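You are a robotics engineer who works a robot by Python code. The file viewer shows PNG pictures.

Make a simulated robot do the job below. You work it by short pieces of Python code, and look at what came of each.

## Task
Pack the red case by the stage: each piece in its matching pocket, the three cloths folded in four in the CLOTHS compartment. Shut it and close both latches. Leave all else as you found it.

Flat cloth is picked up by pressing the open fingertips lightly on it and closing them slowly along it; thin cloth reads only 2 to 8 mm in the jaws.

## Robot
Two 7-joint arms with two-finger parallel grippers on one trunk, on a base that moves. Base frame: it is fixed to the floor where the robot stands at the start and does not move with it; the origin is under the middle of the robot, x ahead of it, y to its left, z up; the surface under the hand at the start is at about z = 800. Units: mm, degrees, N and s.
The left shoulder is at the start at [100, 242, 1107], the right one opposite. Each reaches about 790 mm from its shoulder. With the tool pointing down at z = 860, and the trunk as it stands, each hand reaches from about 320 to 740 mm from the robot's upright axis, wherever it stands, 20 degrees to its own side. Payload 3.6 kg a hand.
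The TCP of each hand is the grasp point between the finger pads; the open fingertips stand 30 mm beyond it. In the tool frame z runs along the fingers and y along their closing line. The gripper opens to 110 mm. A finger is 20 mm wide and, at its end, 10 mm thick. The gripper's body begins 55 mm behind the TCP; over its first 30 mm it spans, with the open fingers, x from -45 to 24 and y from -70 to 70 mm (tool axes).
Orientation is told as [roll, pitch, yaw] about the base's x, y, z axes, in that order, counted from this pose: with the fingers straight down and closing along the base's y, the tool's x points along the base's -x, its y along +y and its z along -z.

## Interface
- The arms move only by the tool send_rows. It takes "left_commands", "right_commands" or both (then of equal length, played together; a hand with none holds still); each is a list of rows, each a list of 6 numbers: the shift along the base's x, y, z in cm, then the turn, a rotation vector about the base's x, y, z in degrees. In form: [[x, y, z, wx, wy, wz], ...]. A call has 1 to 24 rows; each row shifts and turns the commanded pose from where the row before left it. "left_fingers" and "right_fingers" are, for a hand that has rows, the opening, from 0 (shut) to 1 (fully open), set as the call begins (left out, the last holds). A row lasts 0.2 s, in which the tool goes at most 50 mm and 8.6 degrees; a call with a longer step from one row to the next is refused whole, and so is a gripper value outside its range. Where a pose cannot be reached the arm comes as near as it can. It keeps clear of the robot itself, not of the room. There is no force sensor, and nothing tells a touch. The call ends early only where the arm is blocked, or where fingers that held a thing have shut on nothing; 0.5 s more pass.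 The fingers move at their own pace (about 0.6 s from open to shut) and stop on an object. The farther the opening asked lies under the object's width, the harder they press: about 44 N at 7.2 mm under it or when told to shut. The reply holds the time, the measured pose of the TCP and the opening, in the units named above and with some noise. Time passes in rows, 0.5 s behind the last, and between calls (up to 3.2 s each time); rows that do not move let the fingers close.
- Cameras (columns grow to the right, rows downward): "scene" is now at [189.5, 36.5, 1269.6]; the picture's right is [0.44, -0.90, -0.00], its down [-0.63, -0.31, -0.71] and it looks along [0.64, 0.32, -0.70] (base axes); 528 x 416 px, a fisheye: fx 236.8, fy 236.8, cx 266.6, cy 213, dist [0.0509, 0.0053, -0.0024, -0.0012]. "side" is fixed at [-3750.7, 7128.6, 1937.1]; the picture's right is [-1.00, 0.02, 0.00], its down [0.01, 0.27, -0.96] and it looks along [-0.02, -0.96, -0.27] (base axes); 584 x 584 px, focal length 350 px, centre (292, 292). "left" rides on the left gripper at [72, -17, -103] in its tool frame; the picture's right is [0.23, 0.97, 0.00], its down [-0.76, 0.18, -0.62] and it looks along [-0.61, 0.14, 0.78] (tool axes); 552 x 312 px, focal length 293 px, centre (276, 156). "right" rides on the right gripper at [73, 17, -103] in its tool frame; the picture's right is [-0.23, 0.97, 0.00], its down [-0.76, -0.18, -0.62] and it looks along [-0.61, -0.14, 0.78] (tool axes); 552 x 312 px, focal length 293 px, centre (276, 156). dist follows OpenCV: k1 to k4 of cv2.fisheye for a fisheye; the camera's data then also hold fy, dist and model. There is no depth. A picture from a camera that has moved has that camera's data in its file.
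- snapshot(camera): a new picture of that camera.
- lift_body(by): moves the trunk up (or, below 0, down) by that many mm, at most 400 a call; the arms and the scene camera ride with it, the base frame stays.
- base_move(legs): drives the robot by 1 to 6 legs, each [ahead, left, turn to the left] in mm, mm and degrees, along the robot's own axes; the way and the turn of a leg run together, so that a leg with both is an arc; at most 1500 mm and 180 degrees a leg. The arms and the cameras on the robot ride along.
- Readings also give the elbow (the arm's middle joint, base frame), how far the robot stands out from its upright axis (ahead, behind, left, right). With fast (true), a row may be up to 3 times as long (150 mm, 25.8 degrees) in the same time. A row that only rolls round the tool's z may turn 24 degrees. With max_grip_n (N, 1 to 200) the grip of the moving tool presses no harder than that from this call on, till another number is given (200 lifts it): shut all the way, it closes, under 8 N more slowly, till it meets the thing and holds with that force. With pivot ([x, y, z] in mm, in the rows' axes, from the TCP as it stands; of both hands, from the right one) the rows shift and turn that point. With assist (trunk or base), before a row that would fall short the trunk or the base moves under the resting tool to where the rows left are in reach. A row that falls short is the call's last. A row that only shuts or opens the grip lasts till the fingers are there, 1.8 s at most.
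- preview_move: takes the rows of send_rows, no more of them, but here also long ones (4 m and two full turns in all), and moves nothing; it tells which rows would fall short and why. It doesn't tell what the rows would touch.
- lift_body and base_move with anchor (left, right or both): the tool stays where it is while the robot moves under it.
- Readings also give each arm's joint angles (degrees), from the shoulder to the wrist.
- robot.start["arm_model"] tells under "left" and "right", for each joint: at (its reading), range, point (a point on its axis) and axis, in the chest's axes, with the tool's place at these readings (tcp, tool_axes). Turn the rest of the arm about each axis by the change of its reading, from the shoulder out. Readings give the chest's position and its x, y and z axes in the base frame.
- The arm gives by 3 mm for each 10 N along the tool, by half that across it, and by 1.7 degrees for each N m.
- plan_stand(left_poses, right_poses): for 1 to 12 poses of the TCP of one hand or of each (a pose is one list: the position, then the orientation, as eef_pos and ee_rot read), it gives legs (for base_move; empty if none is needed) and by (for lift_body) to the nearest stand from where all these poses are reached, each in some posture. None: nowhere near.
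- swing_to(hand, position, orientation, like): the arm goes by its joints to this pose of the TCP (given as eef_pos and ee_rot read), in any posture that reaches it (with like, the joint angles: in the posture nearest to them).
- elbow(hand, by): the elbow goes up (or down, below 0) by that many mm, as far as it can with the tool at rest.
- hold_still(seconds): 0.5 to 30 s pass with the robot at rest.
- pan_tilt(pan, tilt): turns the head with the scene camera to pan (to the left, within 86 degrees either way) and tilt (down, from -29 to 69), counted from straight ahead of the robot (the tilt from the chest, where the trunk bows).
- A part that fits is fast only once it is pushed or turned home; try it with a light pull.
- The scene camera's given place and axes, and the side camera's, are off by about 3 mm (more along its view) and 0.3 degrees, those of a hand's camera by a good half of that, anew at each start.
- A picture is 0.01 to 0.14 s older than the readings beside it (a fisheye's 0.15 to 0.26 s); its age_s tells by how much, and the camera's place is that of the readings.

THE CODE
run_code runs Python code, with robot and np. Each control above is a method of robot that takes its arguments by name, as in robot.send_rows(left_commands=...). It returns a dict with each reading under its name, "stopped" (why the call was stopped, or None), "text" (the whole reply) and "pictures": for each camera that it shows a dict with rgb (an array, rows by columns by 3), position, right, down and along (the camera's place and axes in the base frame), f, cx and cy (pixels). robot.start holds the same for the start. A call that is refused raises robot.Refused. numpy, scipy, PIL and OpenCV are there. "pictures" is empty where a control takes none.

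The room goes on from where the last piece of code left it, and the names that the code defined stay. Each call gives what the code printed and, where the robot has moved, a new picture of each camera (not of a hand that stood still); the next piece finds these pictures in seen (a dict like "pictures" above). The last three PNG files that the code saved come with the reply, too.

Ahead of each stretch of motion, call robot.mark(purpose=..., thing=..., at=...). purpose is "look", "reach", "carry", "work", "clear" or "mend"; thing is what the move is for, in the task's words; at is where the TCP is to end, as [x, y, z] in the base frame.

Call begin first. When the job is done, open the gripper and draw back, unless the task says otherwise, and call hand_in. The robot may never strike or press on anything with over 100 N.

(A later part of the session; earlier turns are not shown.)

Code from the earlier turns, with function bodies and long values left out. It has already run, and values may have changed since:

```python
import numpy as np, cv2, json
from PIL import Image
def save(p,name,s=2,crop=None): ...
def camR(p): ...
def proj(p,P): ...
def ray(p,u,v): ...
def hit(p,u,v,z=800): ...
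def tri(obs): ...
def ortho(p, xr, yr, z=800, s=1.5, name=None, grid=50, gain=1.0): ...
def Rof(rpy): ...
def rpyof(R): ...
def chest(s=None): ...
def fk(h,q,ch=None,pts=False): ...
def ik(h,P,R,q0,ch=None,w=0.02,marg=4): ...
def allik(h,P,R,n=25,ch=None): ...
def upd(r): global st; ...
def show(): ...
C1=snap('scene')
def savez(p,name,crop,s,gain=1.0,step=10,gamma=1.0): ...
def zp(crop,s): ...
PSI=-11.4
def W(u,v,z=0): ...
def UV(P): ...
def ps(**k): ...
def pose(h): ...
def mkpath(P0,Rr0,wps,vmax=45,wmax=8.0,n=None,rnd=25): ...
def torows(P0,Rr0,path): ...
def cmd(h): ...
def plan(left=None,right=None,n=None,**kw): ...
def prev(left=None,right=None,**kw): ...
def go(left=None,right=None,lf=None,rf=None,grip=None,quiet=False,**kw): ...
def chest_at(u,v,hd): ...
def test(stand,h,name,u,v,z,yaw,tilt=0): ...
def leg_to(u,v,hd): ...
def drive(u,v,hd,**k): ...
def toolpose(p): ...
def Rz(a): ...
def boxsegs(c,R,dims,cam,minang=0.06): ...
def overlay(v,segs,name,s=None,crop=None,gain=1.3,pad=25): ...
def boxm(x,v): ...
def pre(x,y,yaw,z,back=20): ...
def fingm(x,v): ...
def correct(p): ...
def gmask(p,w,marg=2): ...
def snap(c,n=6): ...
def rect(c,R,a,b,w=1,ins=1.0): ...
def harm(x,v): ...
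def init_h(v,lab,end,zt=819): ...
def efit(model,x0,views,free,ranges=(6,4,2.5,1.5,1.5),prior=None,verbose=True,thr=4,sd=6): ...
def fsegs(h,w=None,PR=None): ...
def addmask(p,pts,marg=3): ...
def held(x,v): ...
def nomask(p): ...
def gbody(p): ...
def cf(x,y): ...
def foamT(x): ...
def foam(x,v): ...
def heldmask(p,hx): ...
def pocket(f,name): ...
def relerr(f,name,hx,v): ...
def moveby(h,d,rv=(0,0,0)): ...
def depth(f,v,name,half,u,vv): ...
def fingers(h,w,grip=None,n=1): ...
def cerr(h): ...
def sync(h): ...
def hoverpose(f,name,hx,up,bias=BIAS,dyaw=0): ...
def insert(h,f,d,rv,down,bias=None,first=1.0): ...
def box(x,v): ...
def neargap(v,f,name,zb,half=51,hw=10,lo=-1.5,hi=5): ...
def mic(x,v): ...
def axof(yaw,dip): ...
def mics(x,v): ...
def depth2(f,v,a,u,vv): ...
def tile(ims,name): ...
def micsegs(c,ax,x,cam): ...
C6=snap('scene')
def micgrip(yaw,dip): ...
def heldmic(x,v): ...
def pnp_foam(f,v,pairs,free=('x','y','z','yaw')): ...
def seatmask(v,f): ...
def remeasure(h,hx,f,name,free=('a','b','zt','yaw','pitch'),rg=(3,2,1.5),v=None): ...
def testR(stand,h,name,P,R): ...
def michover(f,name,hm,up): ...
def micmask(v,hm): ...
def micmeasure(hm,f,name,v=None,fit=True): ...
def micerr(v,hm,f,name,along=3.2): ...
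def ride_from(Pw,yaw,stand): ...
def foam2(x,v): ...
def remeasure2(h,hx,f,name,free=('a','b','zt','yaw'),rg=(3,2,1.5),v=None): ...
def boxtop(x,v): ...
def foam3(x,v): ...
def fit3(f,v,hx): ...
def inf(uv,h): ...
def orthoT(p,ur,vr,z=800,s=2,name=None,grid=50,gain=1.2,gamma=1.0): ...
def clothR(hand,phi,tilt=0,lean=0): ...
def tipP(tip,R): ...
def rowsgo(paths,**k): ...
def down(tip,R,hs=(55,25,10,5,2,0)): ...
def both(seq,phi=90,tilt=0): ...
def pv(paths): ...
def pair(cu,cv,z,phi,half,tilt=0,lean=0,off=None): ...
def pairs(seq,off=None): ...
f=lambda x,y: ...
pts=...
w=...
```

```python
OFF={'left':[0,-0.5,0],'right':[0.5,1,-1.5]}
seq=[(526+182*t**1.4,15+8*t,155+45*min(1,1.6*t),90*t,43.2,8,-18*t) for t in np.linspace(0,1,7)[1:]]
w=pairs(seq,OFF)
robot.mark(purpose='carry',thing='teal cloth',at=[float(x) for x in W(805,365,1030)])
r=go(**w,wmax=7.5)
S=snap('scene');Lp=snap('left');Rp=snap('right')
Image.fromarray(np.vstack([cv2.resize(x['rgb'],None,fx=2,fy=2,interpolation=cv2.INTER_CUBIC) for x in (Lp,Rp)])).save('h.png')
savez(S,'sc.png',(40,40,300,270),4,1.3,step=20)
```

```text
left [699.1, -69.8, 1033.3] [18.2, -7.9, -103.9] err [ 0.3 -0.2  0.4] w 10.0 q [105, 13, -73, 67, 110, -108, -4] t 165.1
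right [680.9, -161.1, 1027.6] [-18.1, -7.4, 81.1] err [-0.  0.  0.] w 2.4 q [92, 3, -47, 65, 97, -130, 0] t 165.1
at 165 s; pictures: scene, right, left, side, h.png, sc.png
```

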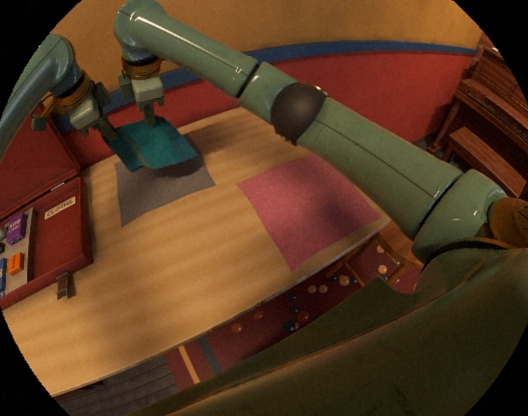

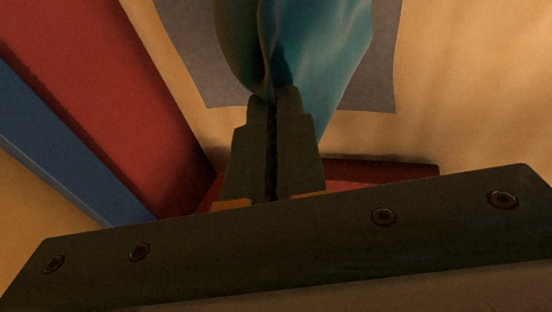

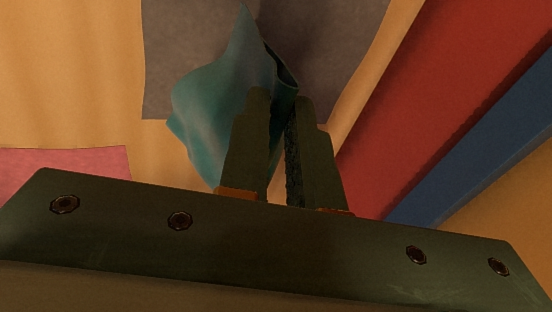

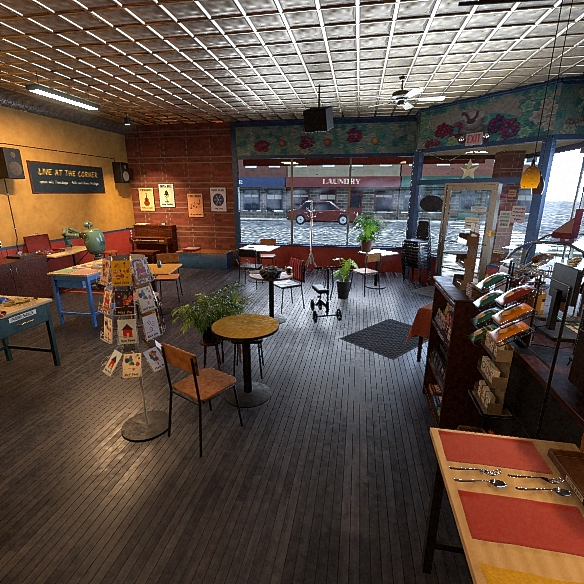

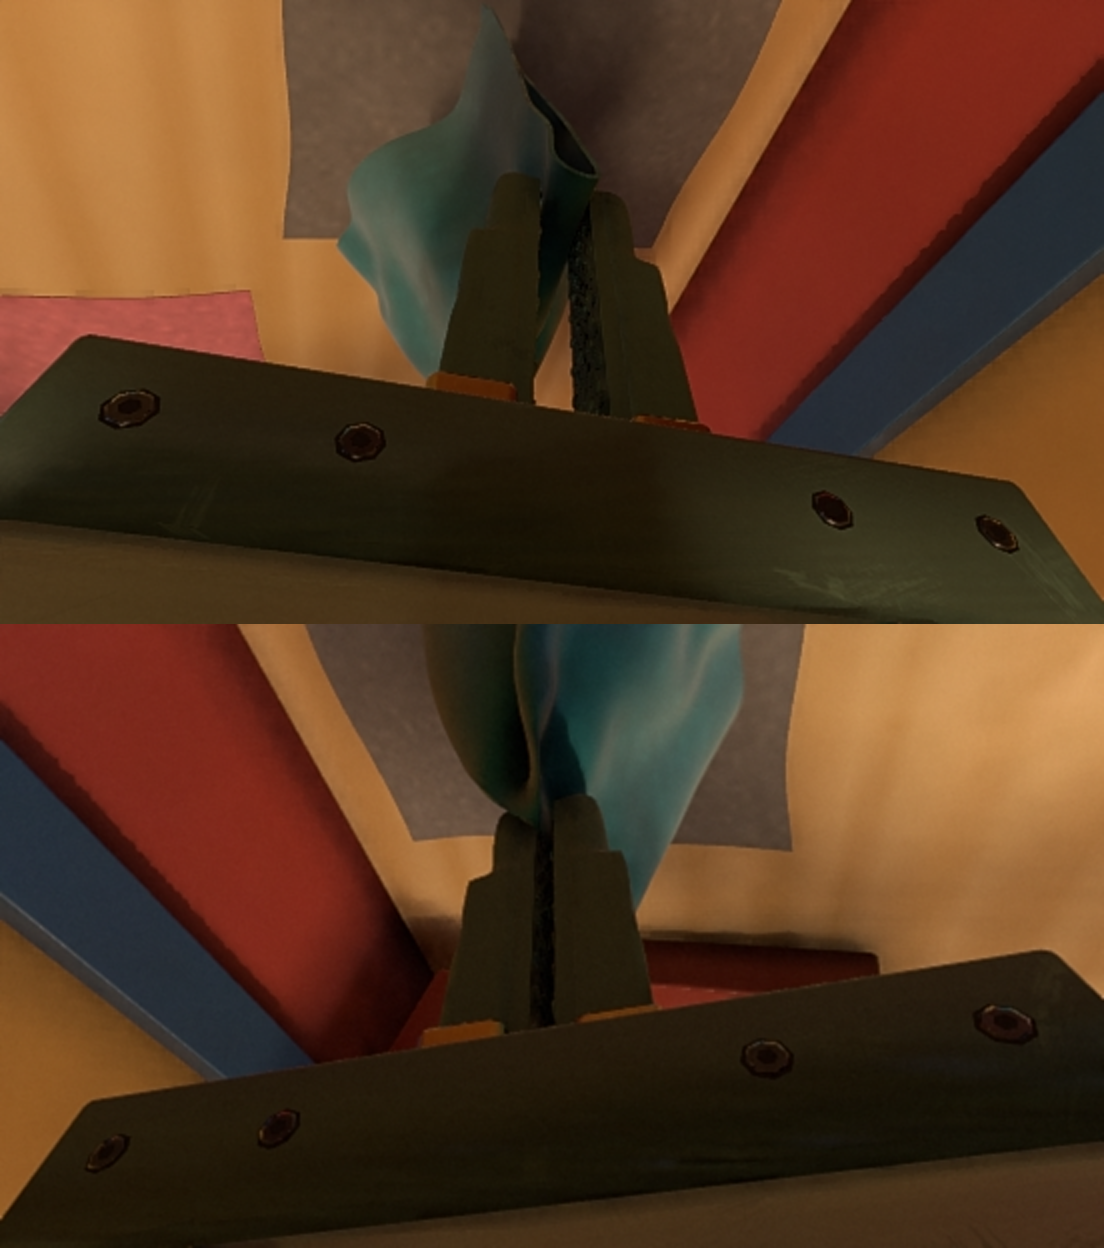

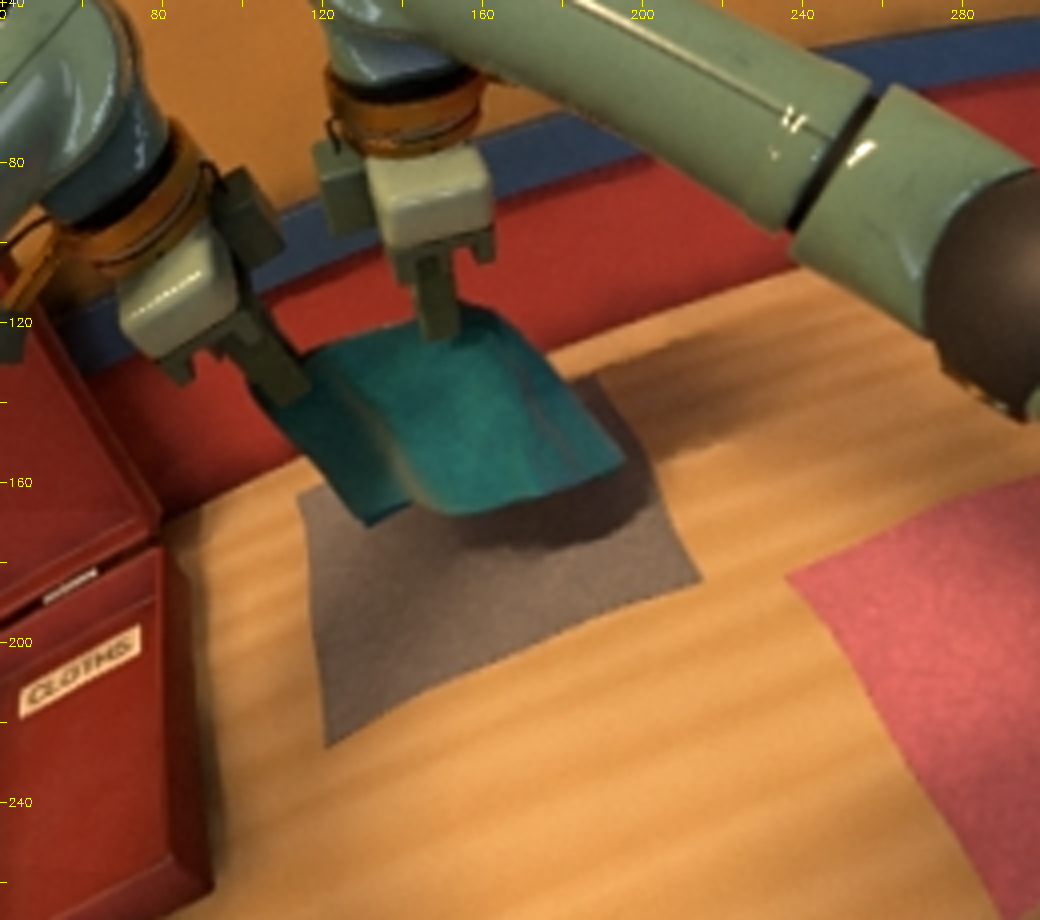

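```python
for k,(a,b) in {'BL':((243.5,3),(131.8,170.5)),'bulge':((176,88),(152,167.5)),'BR':((169,122),(195,154))}.items():
    X,e=tri([(Lp,*a),(S,*b)]);print(k,UV(X).round(0),e)
for h in('left','right'):
    P,R=pose(h);print(h,UV(P+30*R[:,2]).round(1))
savez(Rp,'h.png',(200,0,380,150),7,2.0,gamma=.8)
```

```text
BL [714.  73. 892.] [array([-1.1, -2.7]), array([ 0.4, -0.7])]
bulge [662.  18. 918.] [array([-3.6, -6.1]), array([ 0.8, -2.1])]
BR [665. -73. 885.] [array([ 7.1, 13.7]), array([-2.4,  6.1])]
left [ 708.3   65.4 1005.1]
right [708.5 -19.3 999.3]
at 165 s; pictures: h.png
```

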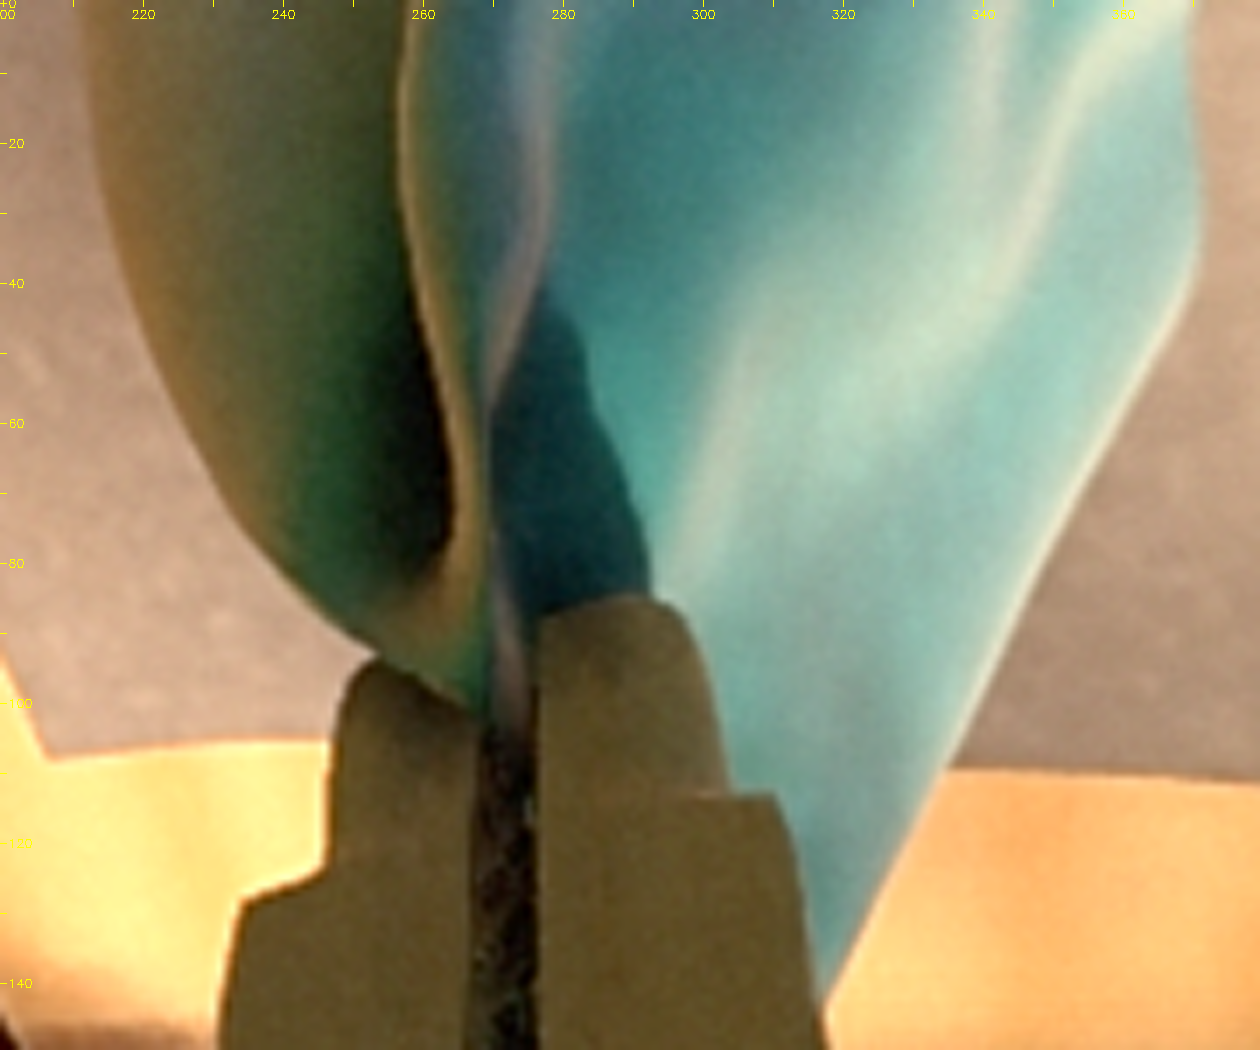

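```python
r=drive(140,372,0)
show()
S=snap('scene');Lp=snap('left');Rp=snap('right')
for h in('left','right'):
    P,R=pose(h);print(h,UV(P+30*R[:,2]).round(1))
a=orthoT(Lp,(560,920),(230,520),z=810,s=2.5,grid=20,gain=1.8)
b=orthoT(Rp,(560,920),(230,520),z=806,s=2.5,grid=20,gain=1.8)
Image.fromarray(np.hstack([a,b])).save('h.png')
savez(S,'sc.png',(0,40,260,300),4,1.3,step=20)
```

```text
leg [9.680e+01 3.493e+02 3.000e-01] now u,v,hd [135.1 366.5] 0.3
left [864.5, 256.1, 1032.3] [18.2, -7.7, -103.5] grip 10.0 q [106.0, 12.0, -74.0, 68.0, 111.0, -109.0, -2.0]
right [847.4, 164.4, 1027.2] [-18.1, -7.3, 81.6] grip 2.4 q [91.0, 6.0, -47.0, 69.0, 99.0, -132.0, 3.0]
base [204.9, 332.6, -11.1] chest [299.4, 325.0, 1114.6] t 170.7
left [ 806.   417.8 1004.1]
right [807.3 332.8 998.9]
at 171 s; pictures: scene, right, left, side, h.png, sc.png
```

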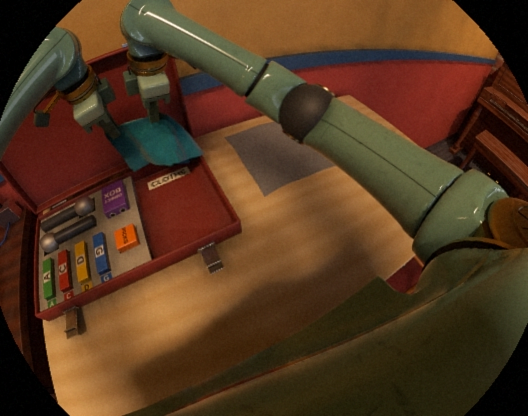

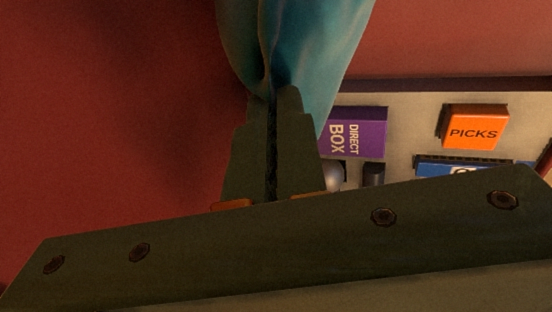

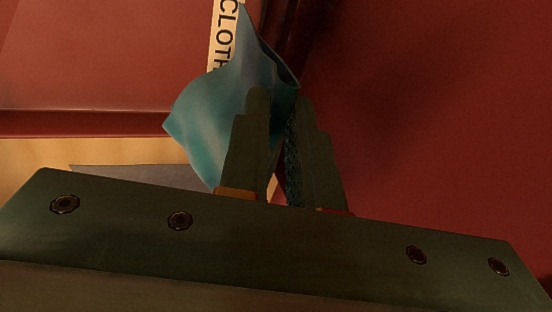

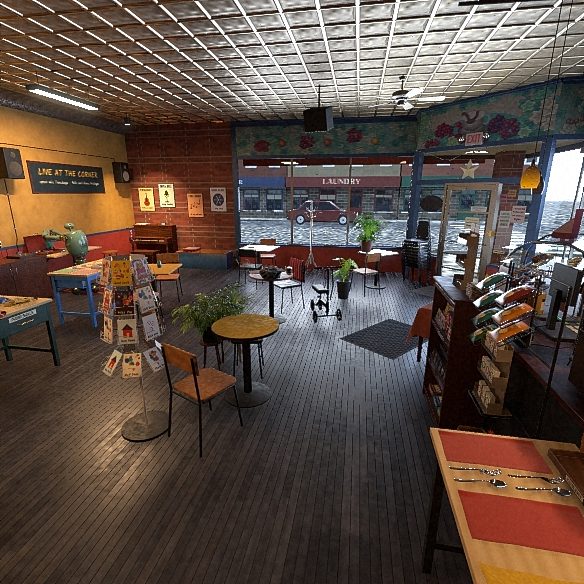

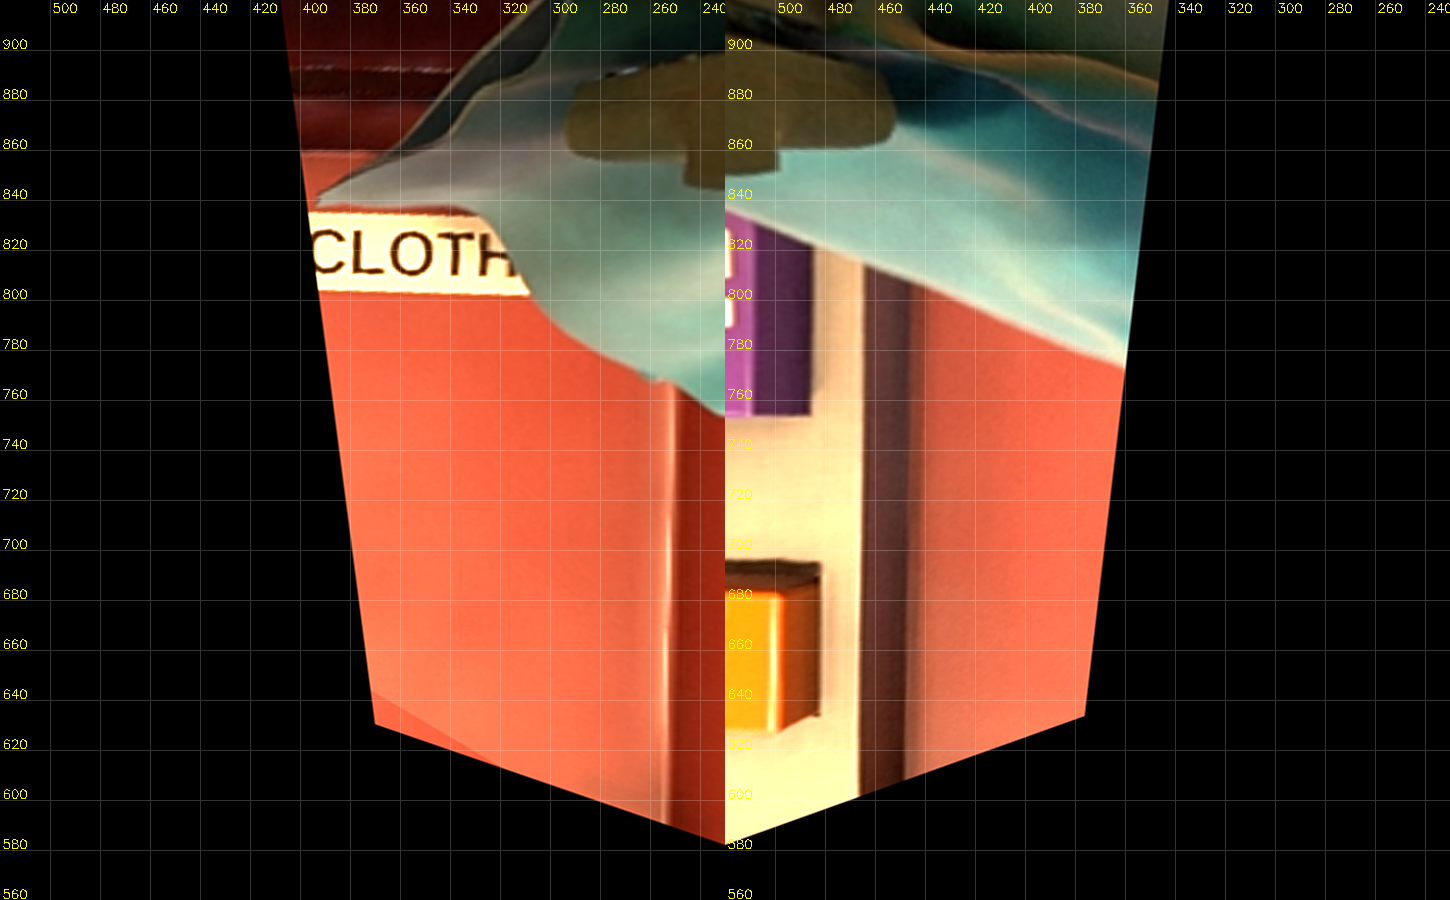

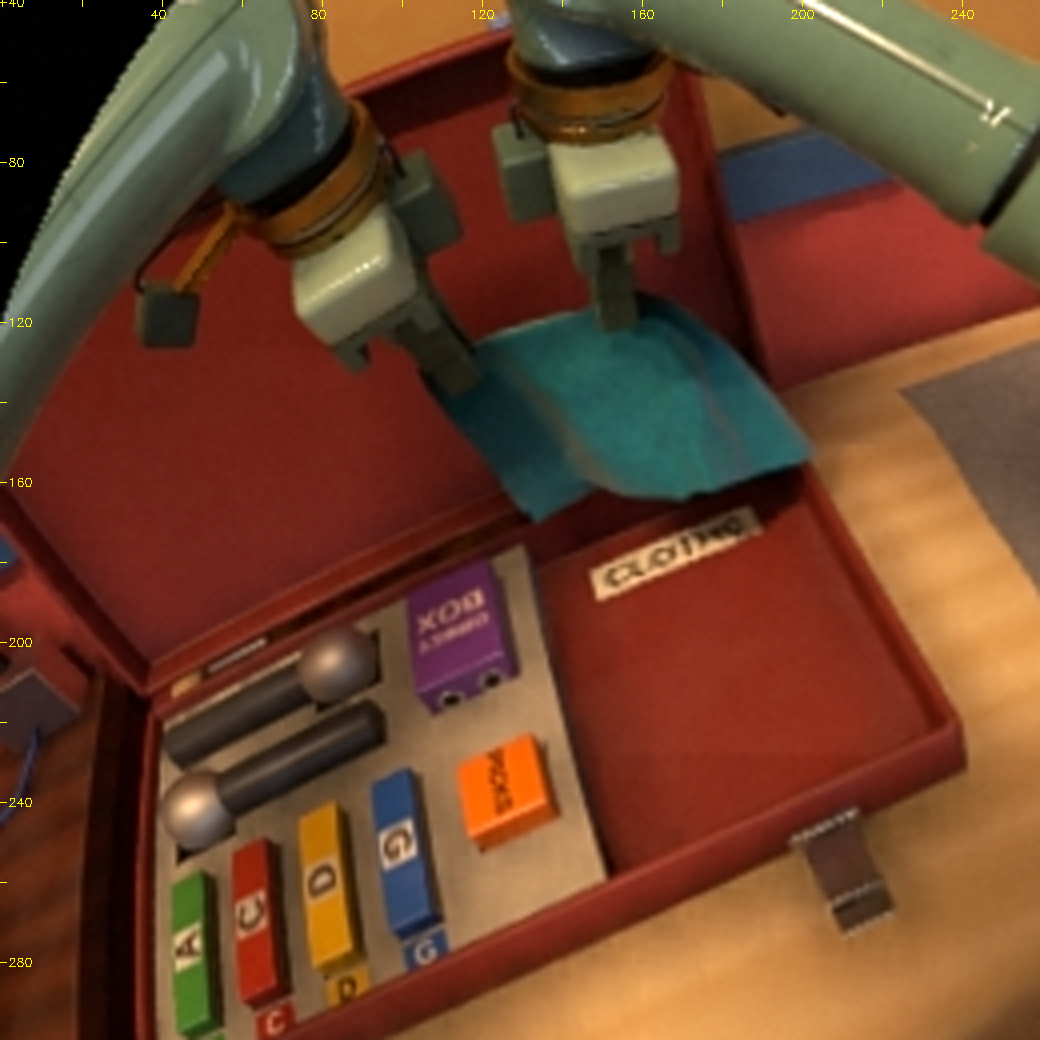

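```python
d=ray(S,201.5,152);C=np.array(S['position'])
for u in(765,800,830):
    du=Rz(-PSI)@d;c=UV(C);print(c+du*(u-c[0])/du[0])
CV=370
s1=[(815,373,188,-20),(828,371,168,-22),(837,CV,148,-24),(836,CV,133,-25),(822,CV,121,-25),(798,CV,112,-25),(772,CV,102,-25),(752,CV,92,-25)]
s2=[(738,CV,81,-24),(722,CV,67,-23),(704,CV,50,-22),(687,CV,34,-21),(673,CV,23,-20),(662,CV,17,-20)]
mk=lambda s:pairs([(u,v,z,90,43.2,8,l) for u,v,z,l in s],OFF)
ok=pv(mk(s1+s2))
if ok:
    robot.mark(purpose='carry',thing='teal cloth',at=[float(x) for x in W(655,370,850)])
    r=rowsgo(mk(s1))
    S=snap('scene');Lp=snap('left');Rp=snap('right')
    Image.fromarray(np.vstack([cv2.resize(x['rgb'],None,fx=2,fy=2,interpolation=cv2.INTER_CUBIC) for x in (Lp,Rp)])).save('h.png')
    savez(S,'sc.png',(60,80,260,280),5,1.5,step=20)
```

```text
[765.         263.06423933 897.9281537 ]
[800.         256.61766474 869.46298914]
[830.         251.09202938 845.06427666]
every row is in reach
left [738.2 415.8 924.4] err [-1.5 -0.8  0.9] w 10.0 q [93, 21, -80, 95, 90, -99, 11] 176.1
right [739.1 323.  918.8] err [-0.9 -0.5  0.6] w 2.4 q [72, 16, -52, 97, 83, -122, 8] 176.1
at 176 s; pictures: scene, right, left, side, h.png, sc.png
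```

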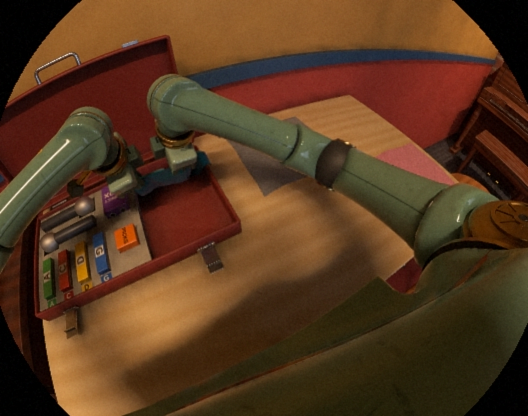

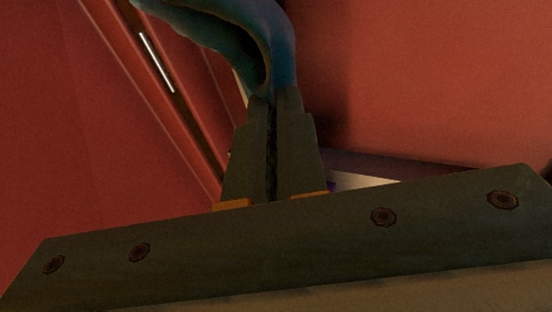

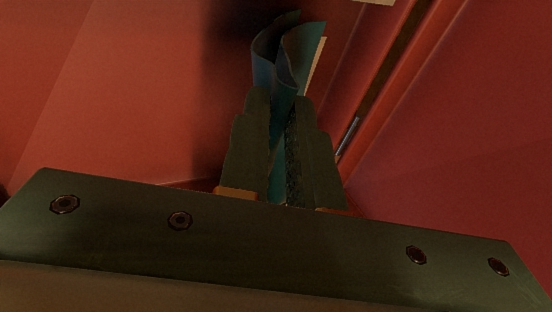

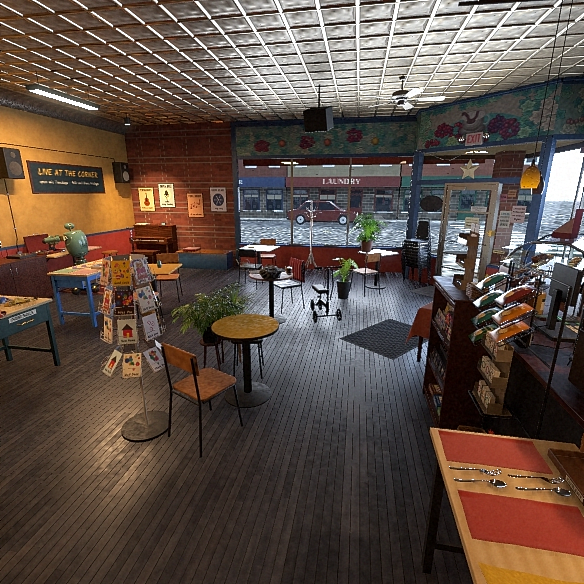

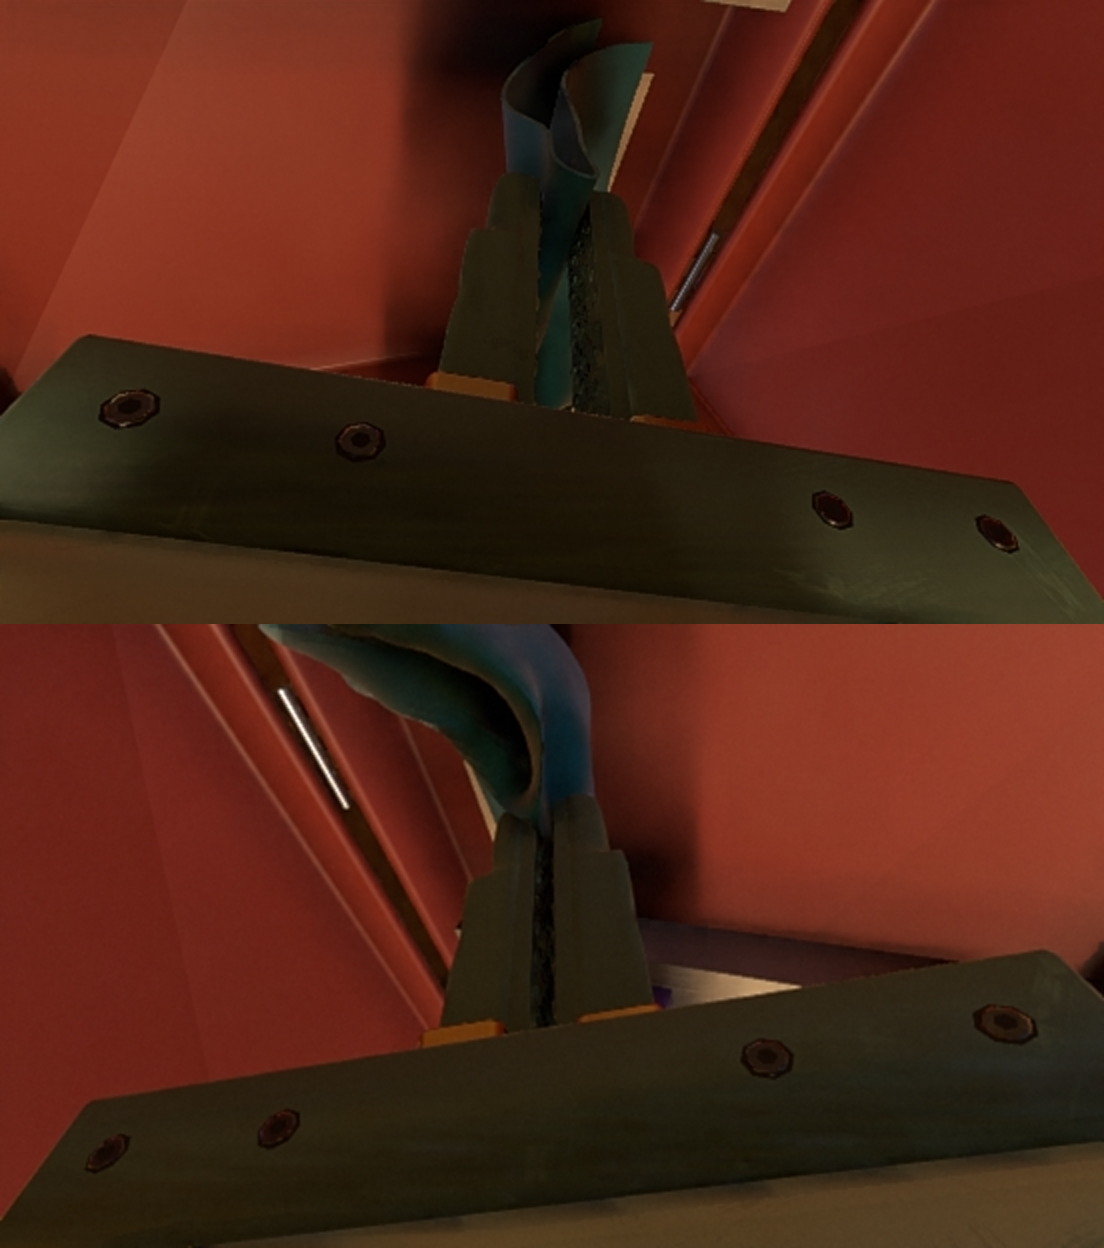

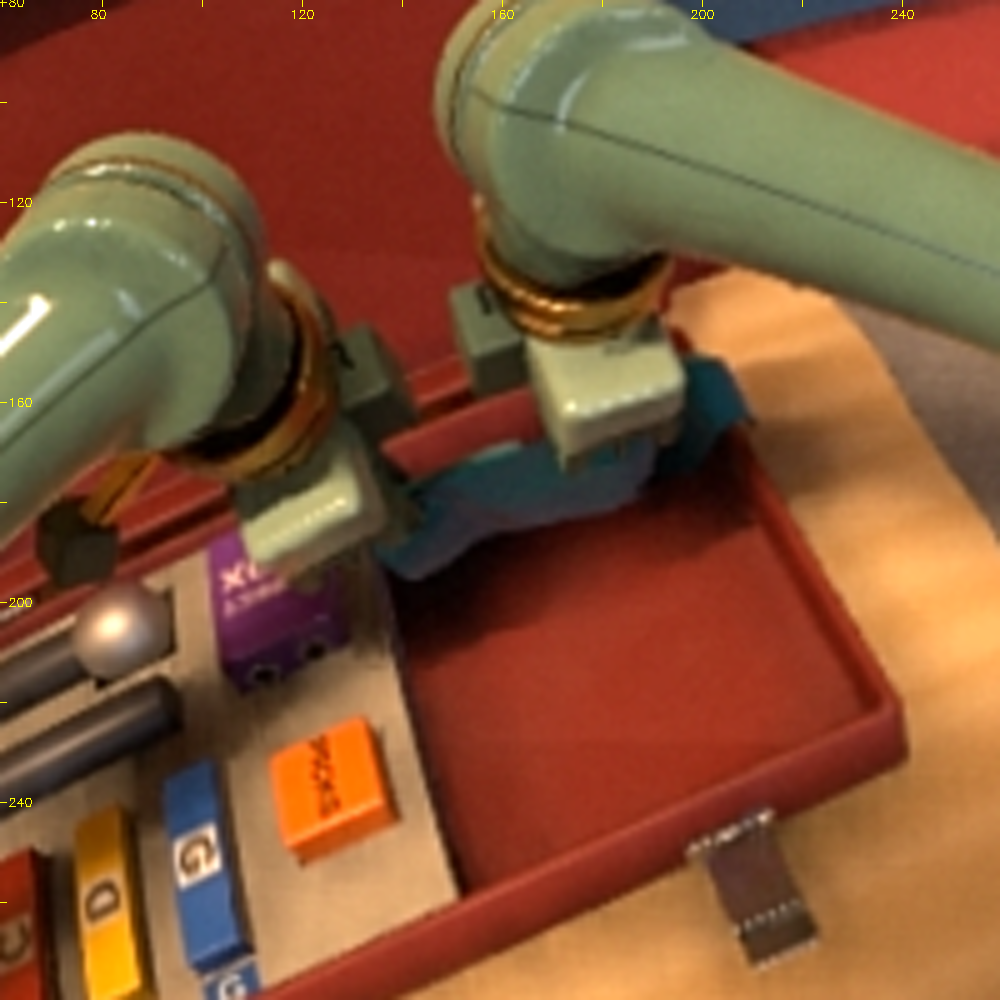

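```python
print('FR rim',UV(hit(S,240,220.5,848)).round(0),'corner',UV(hit(S,210,163,850)).round(0),UV(hit(S,205,152,855)).round(0))
print('left corners',UV(hit(Lp,300,10,811)).round(0),UV(hit(Lp,325,22,815)).round(0))
print('right cam corner',UV(hit(Rp,131,2,850)).round(0))
savez(S,'sc.png',(130,130,230,210),11,2.0,step=10,gamma=.8)
savez(Lp,'h.png',(220,0,360,130),8,2.6,step=10,gamma=.75)
savez(Rp,'a.png',(110,0,320,130),7,2.6,step=10,gamma=.75)
```

```text
FR rim [580. 255. 848.] corner [771. 247. 850.] [813. 245. 855.]
left corners [805. 426. 811.] [828. 420. 815.]
right cam corner [864. 284. 850.]
at 176 s; pictures: sc.png, h.png, a.png
```

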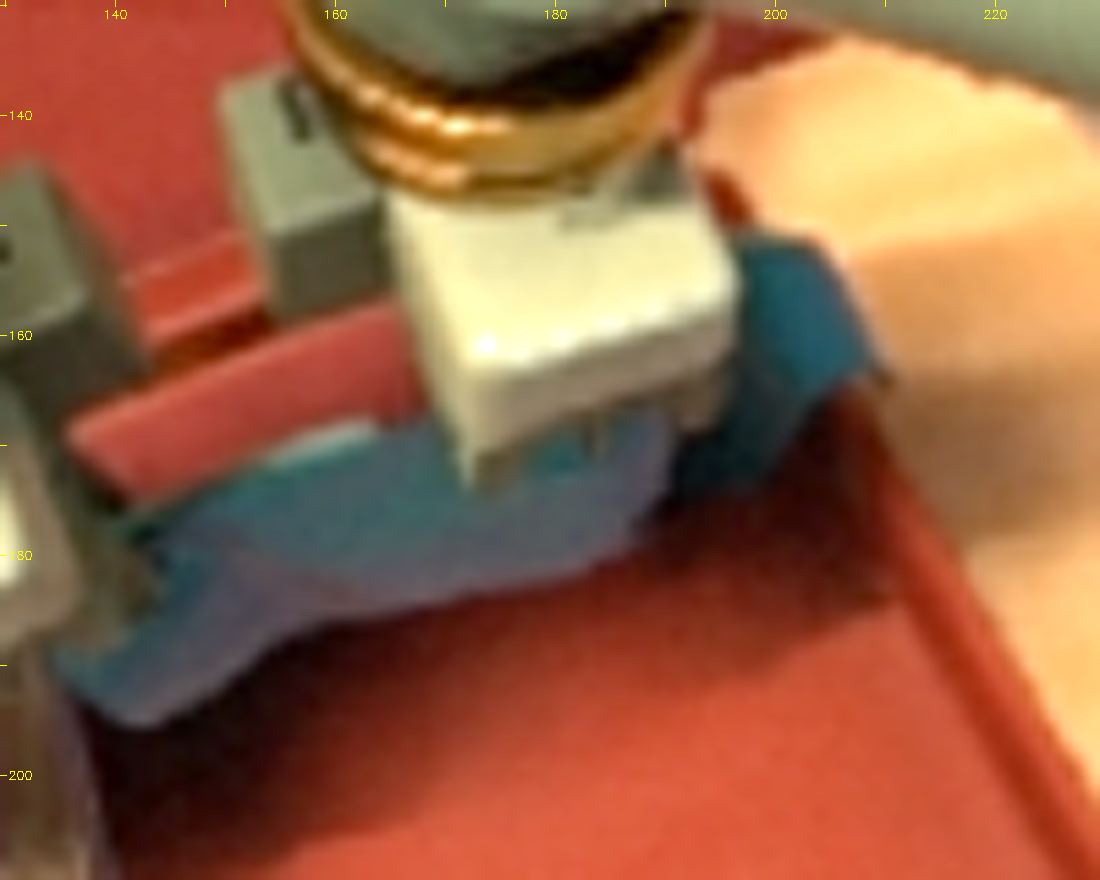

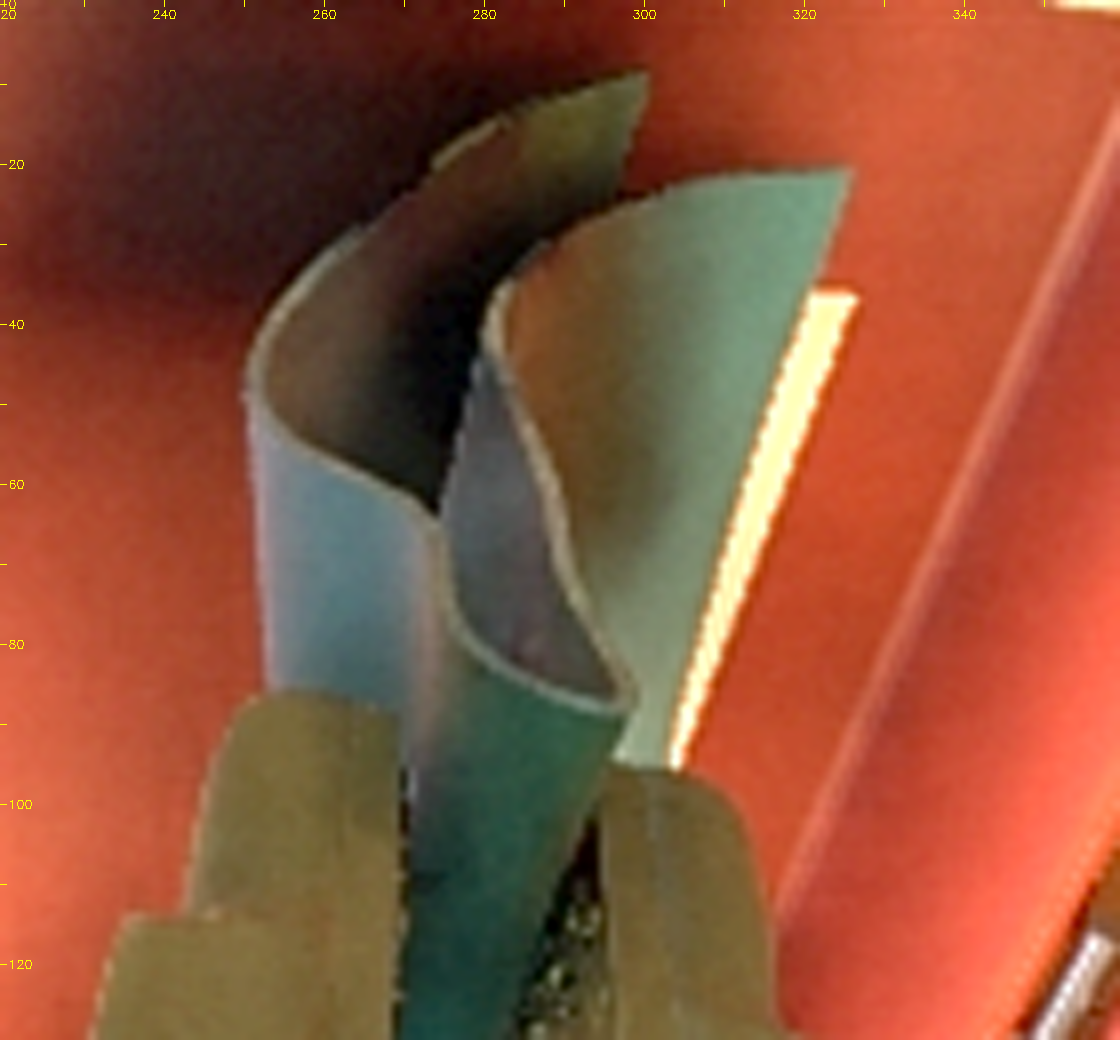

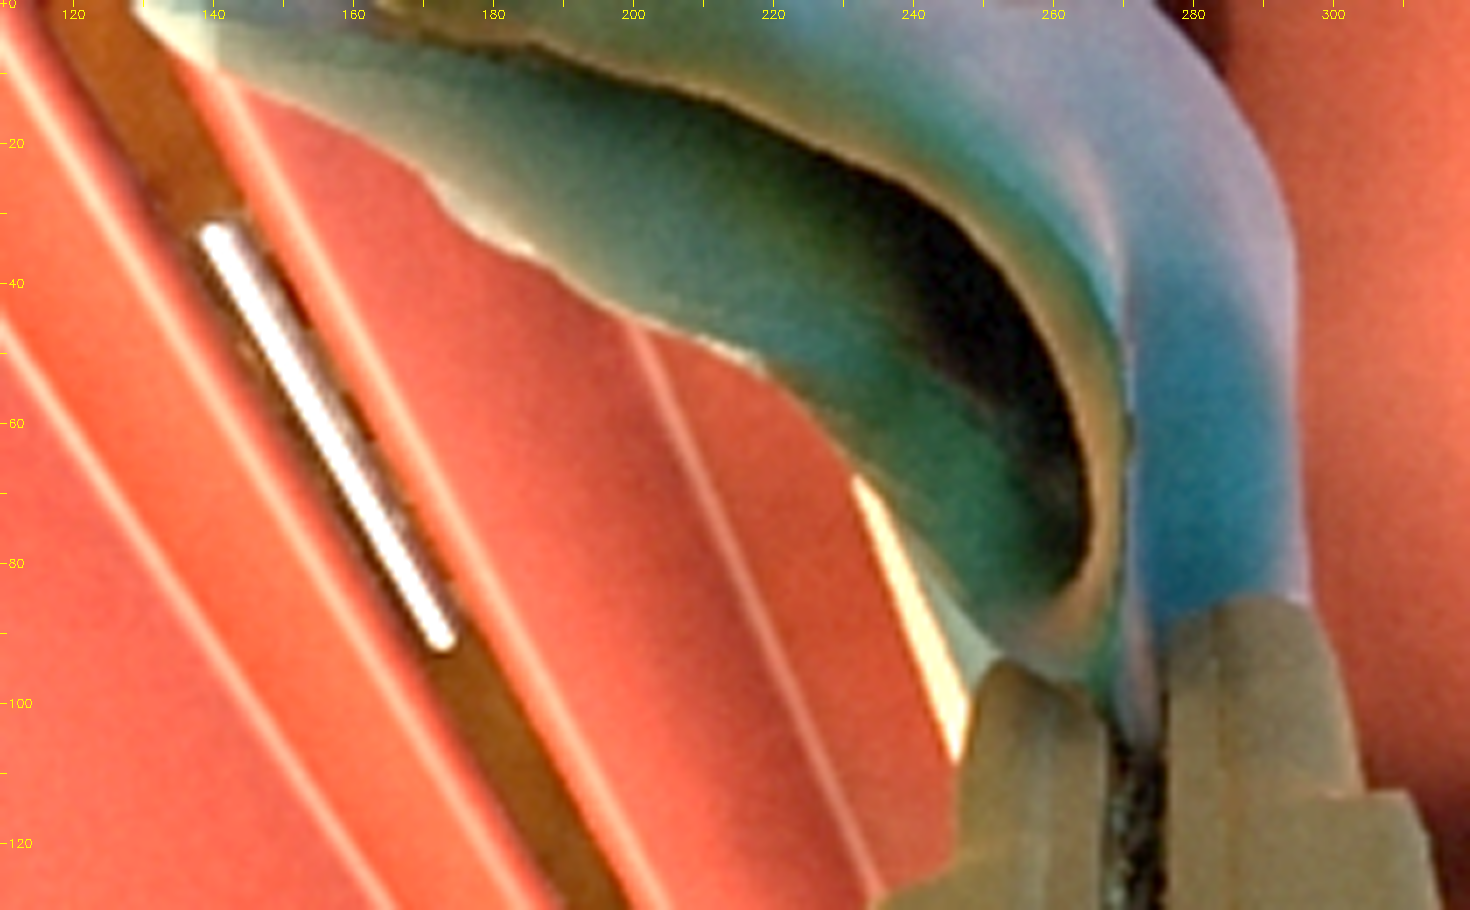

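```python
s2=[(736,377,82,-24),(718,383,68,-23),(698,385,52,-22),(680,382,38,-21),(665,379,27,-20),(655,378,21,-20)]
r=rowsgo(mk(s2))
S=snap('scene');Lp=snap('left');Rp=snap('right');K1=(S,Lp,Rp)
def hv(Lp,Rp,g=2.2,name='h.png'):
    Image.fromarray(np.vstack([cv2.resize(np.clip(255*(x['rgb']*g/255.)**.8,0,255).astype(np.uint8)[:230],None,fx=2.6,fy=2.6,interpolation=cv2.INTER_CUBIC) for x in (Lp,Rp)])).save(name)
hv(Lp,Rp)
savez(S,'sc.png',(100,110,260,270),6,1.8,step=10,gamma=.85)
```

```text
left [643.  423.8 854.9] err [-2.  -0.7  1.4] w 10.0 q [86, 27, -86, 113, 86, -101, 26] 177.8
right [644.  330.6 849.9] err [-1.6 -0.7  1.7] w 2.6 q [61, 20, -59, 113, 83, -125, 22] 177.8
at 178 s; pictures: scene, right, left, side, h.png, sc.png
```

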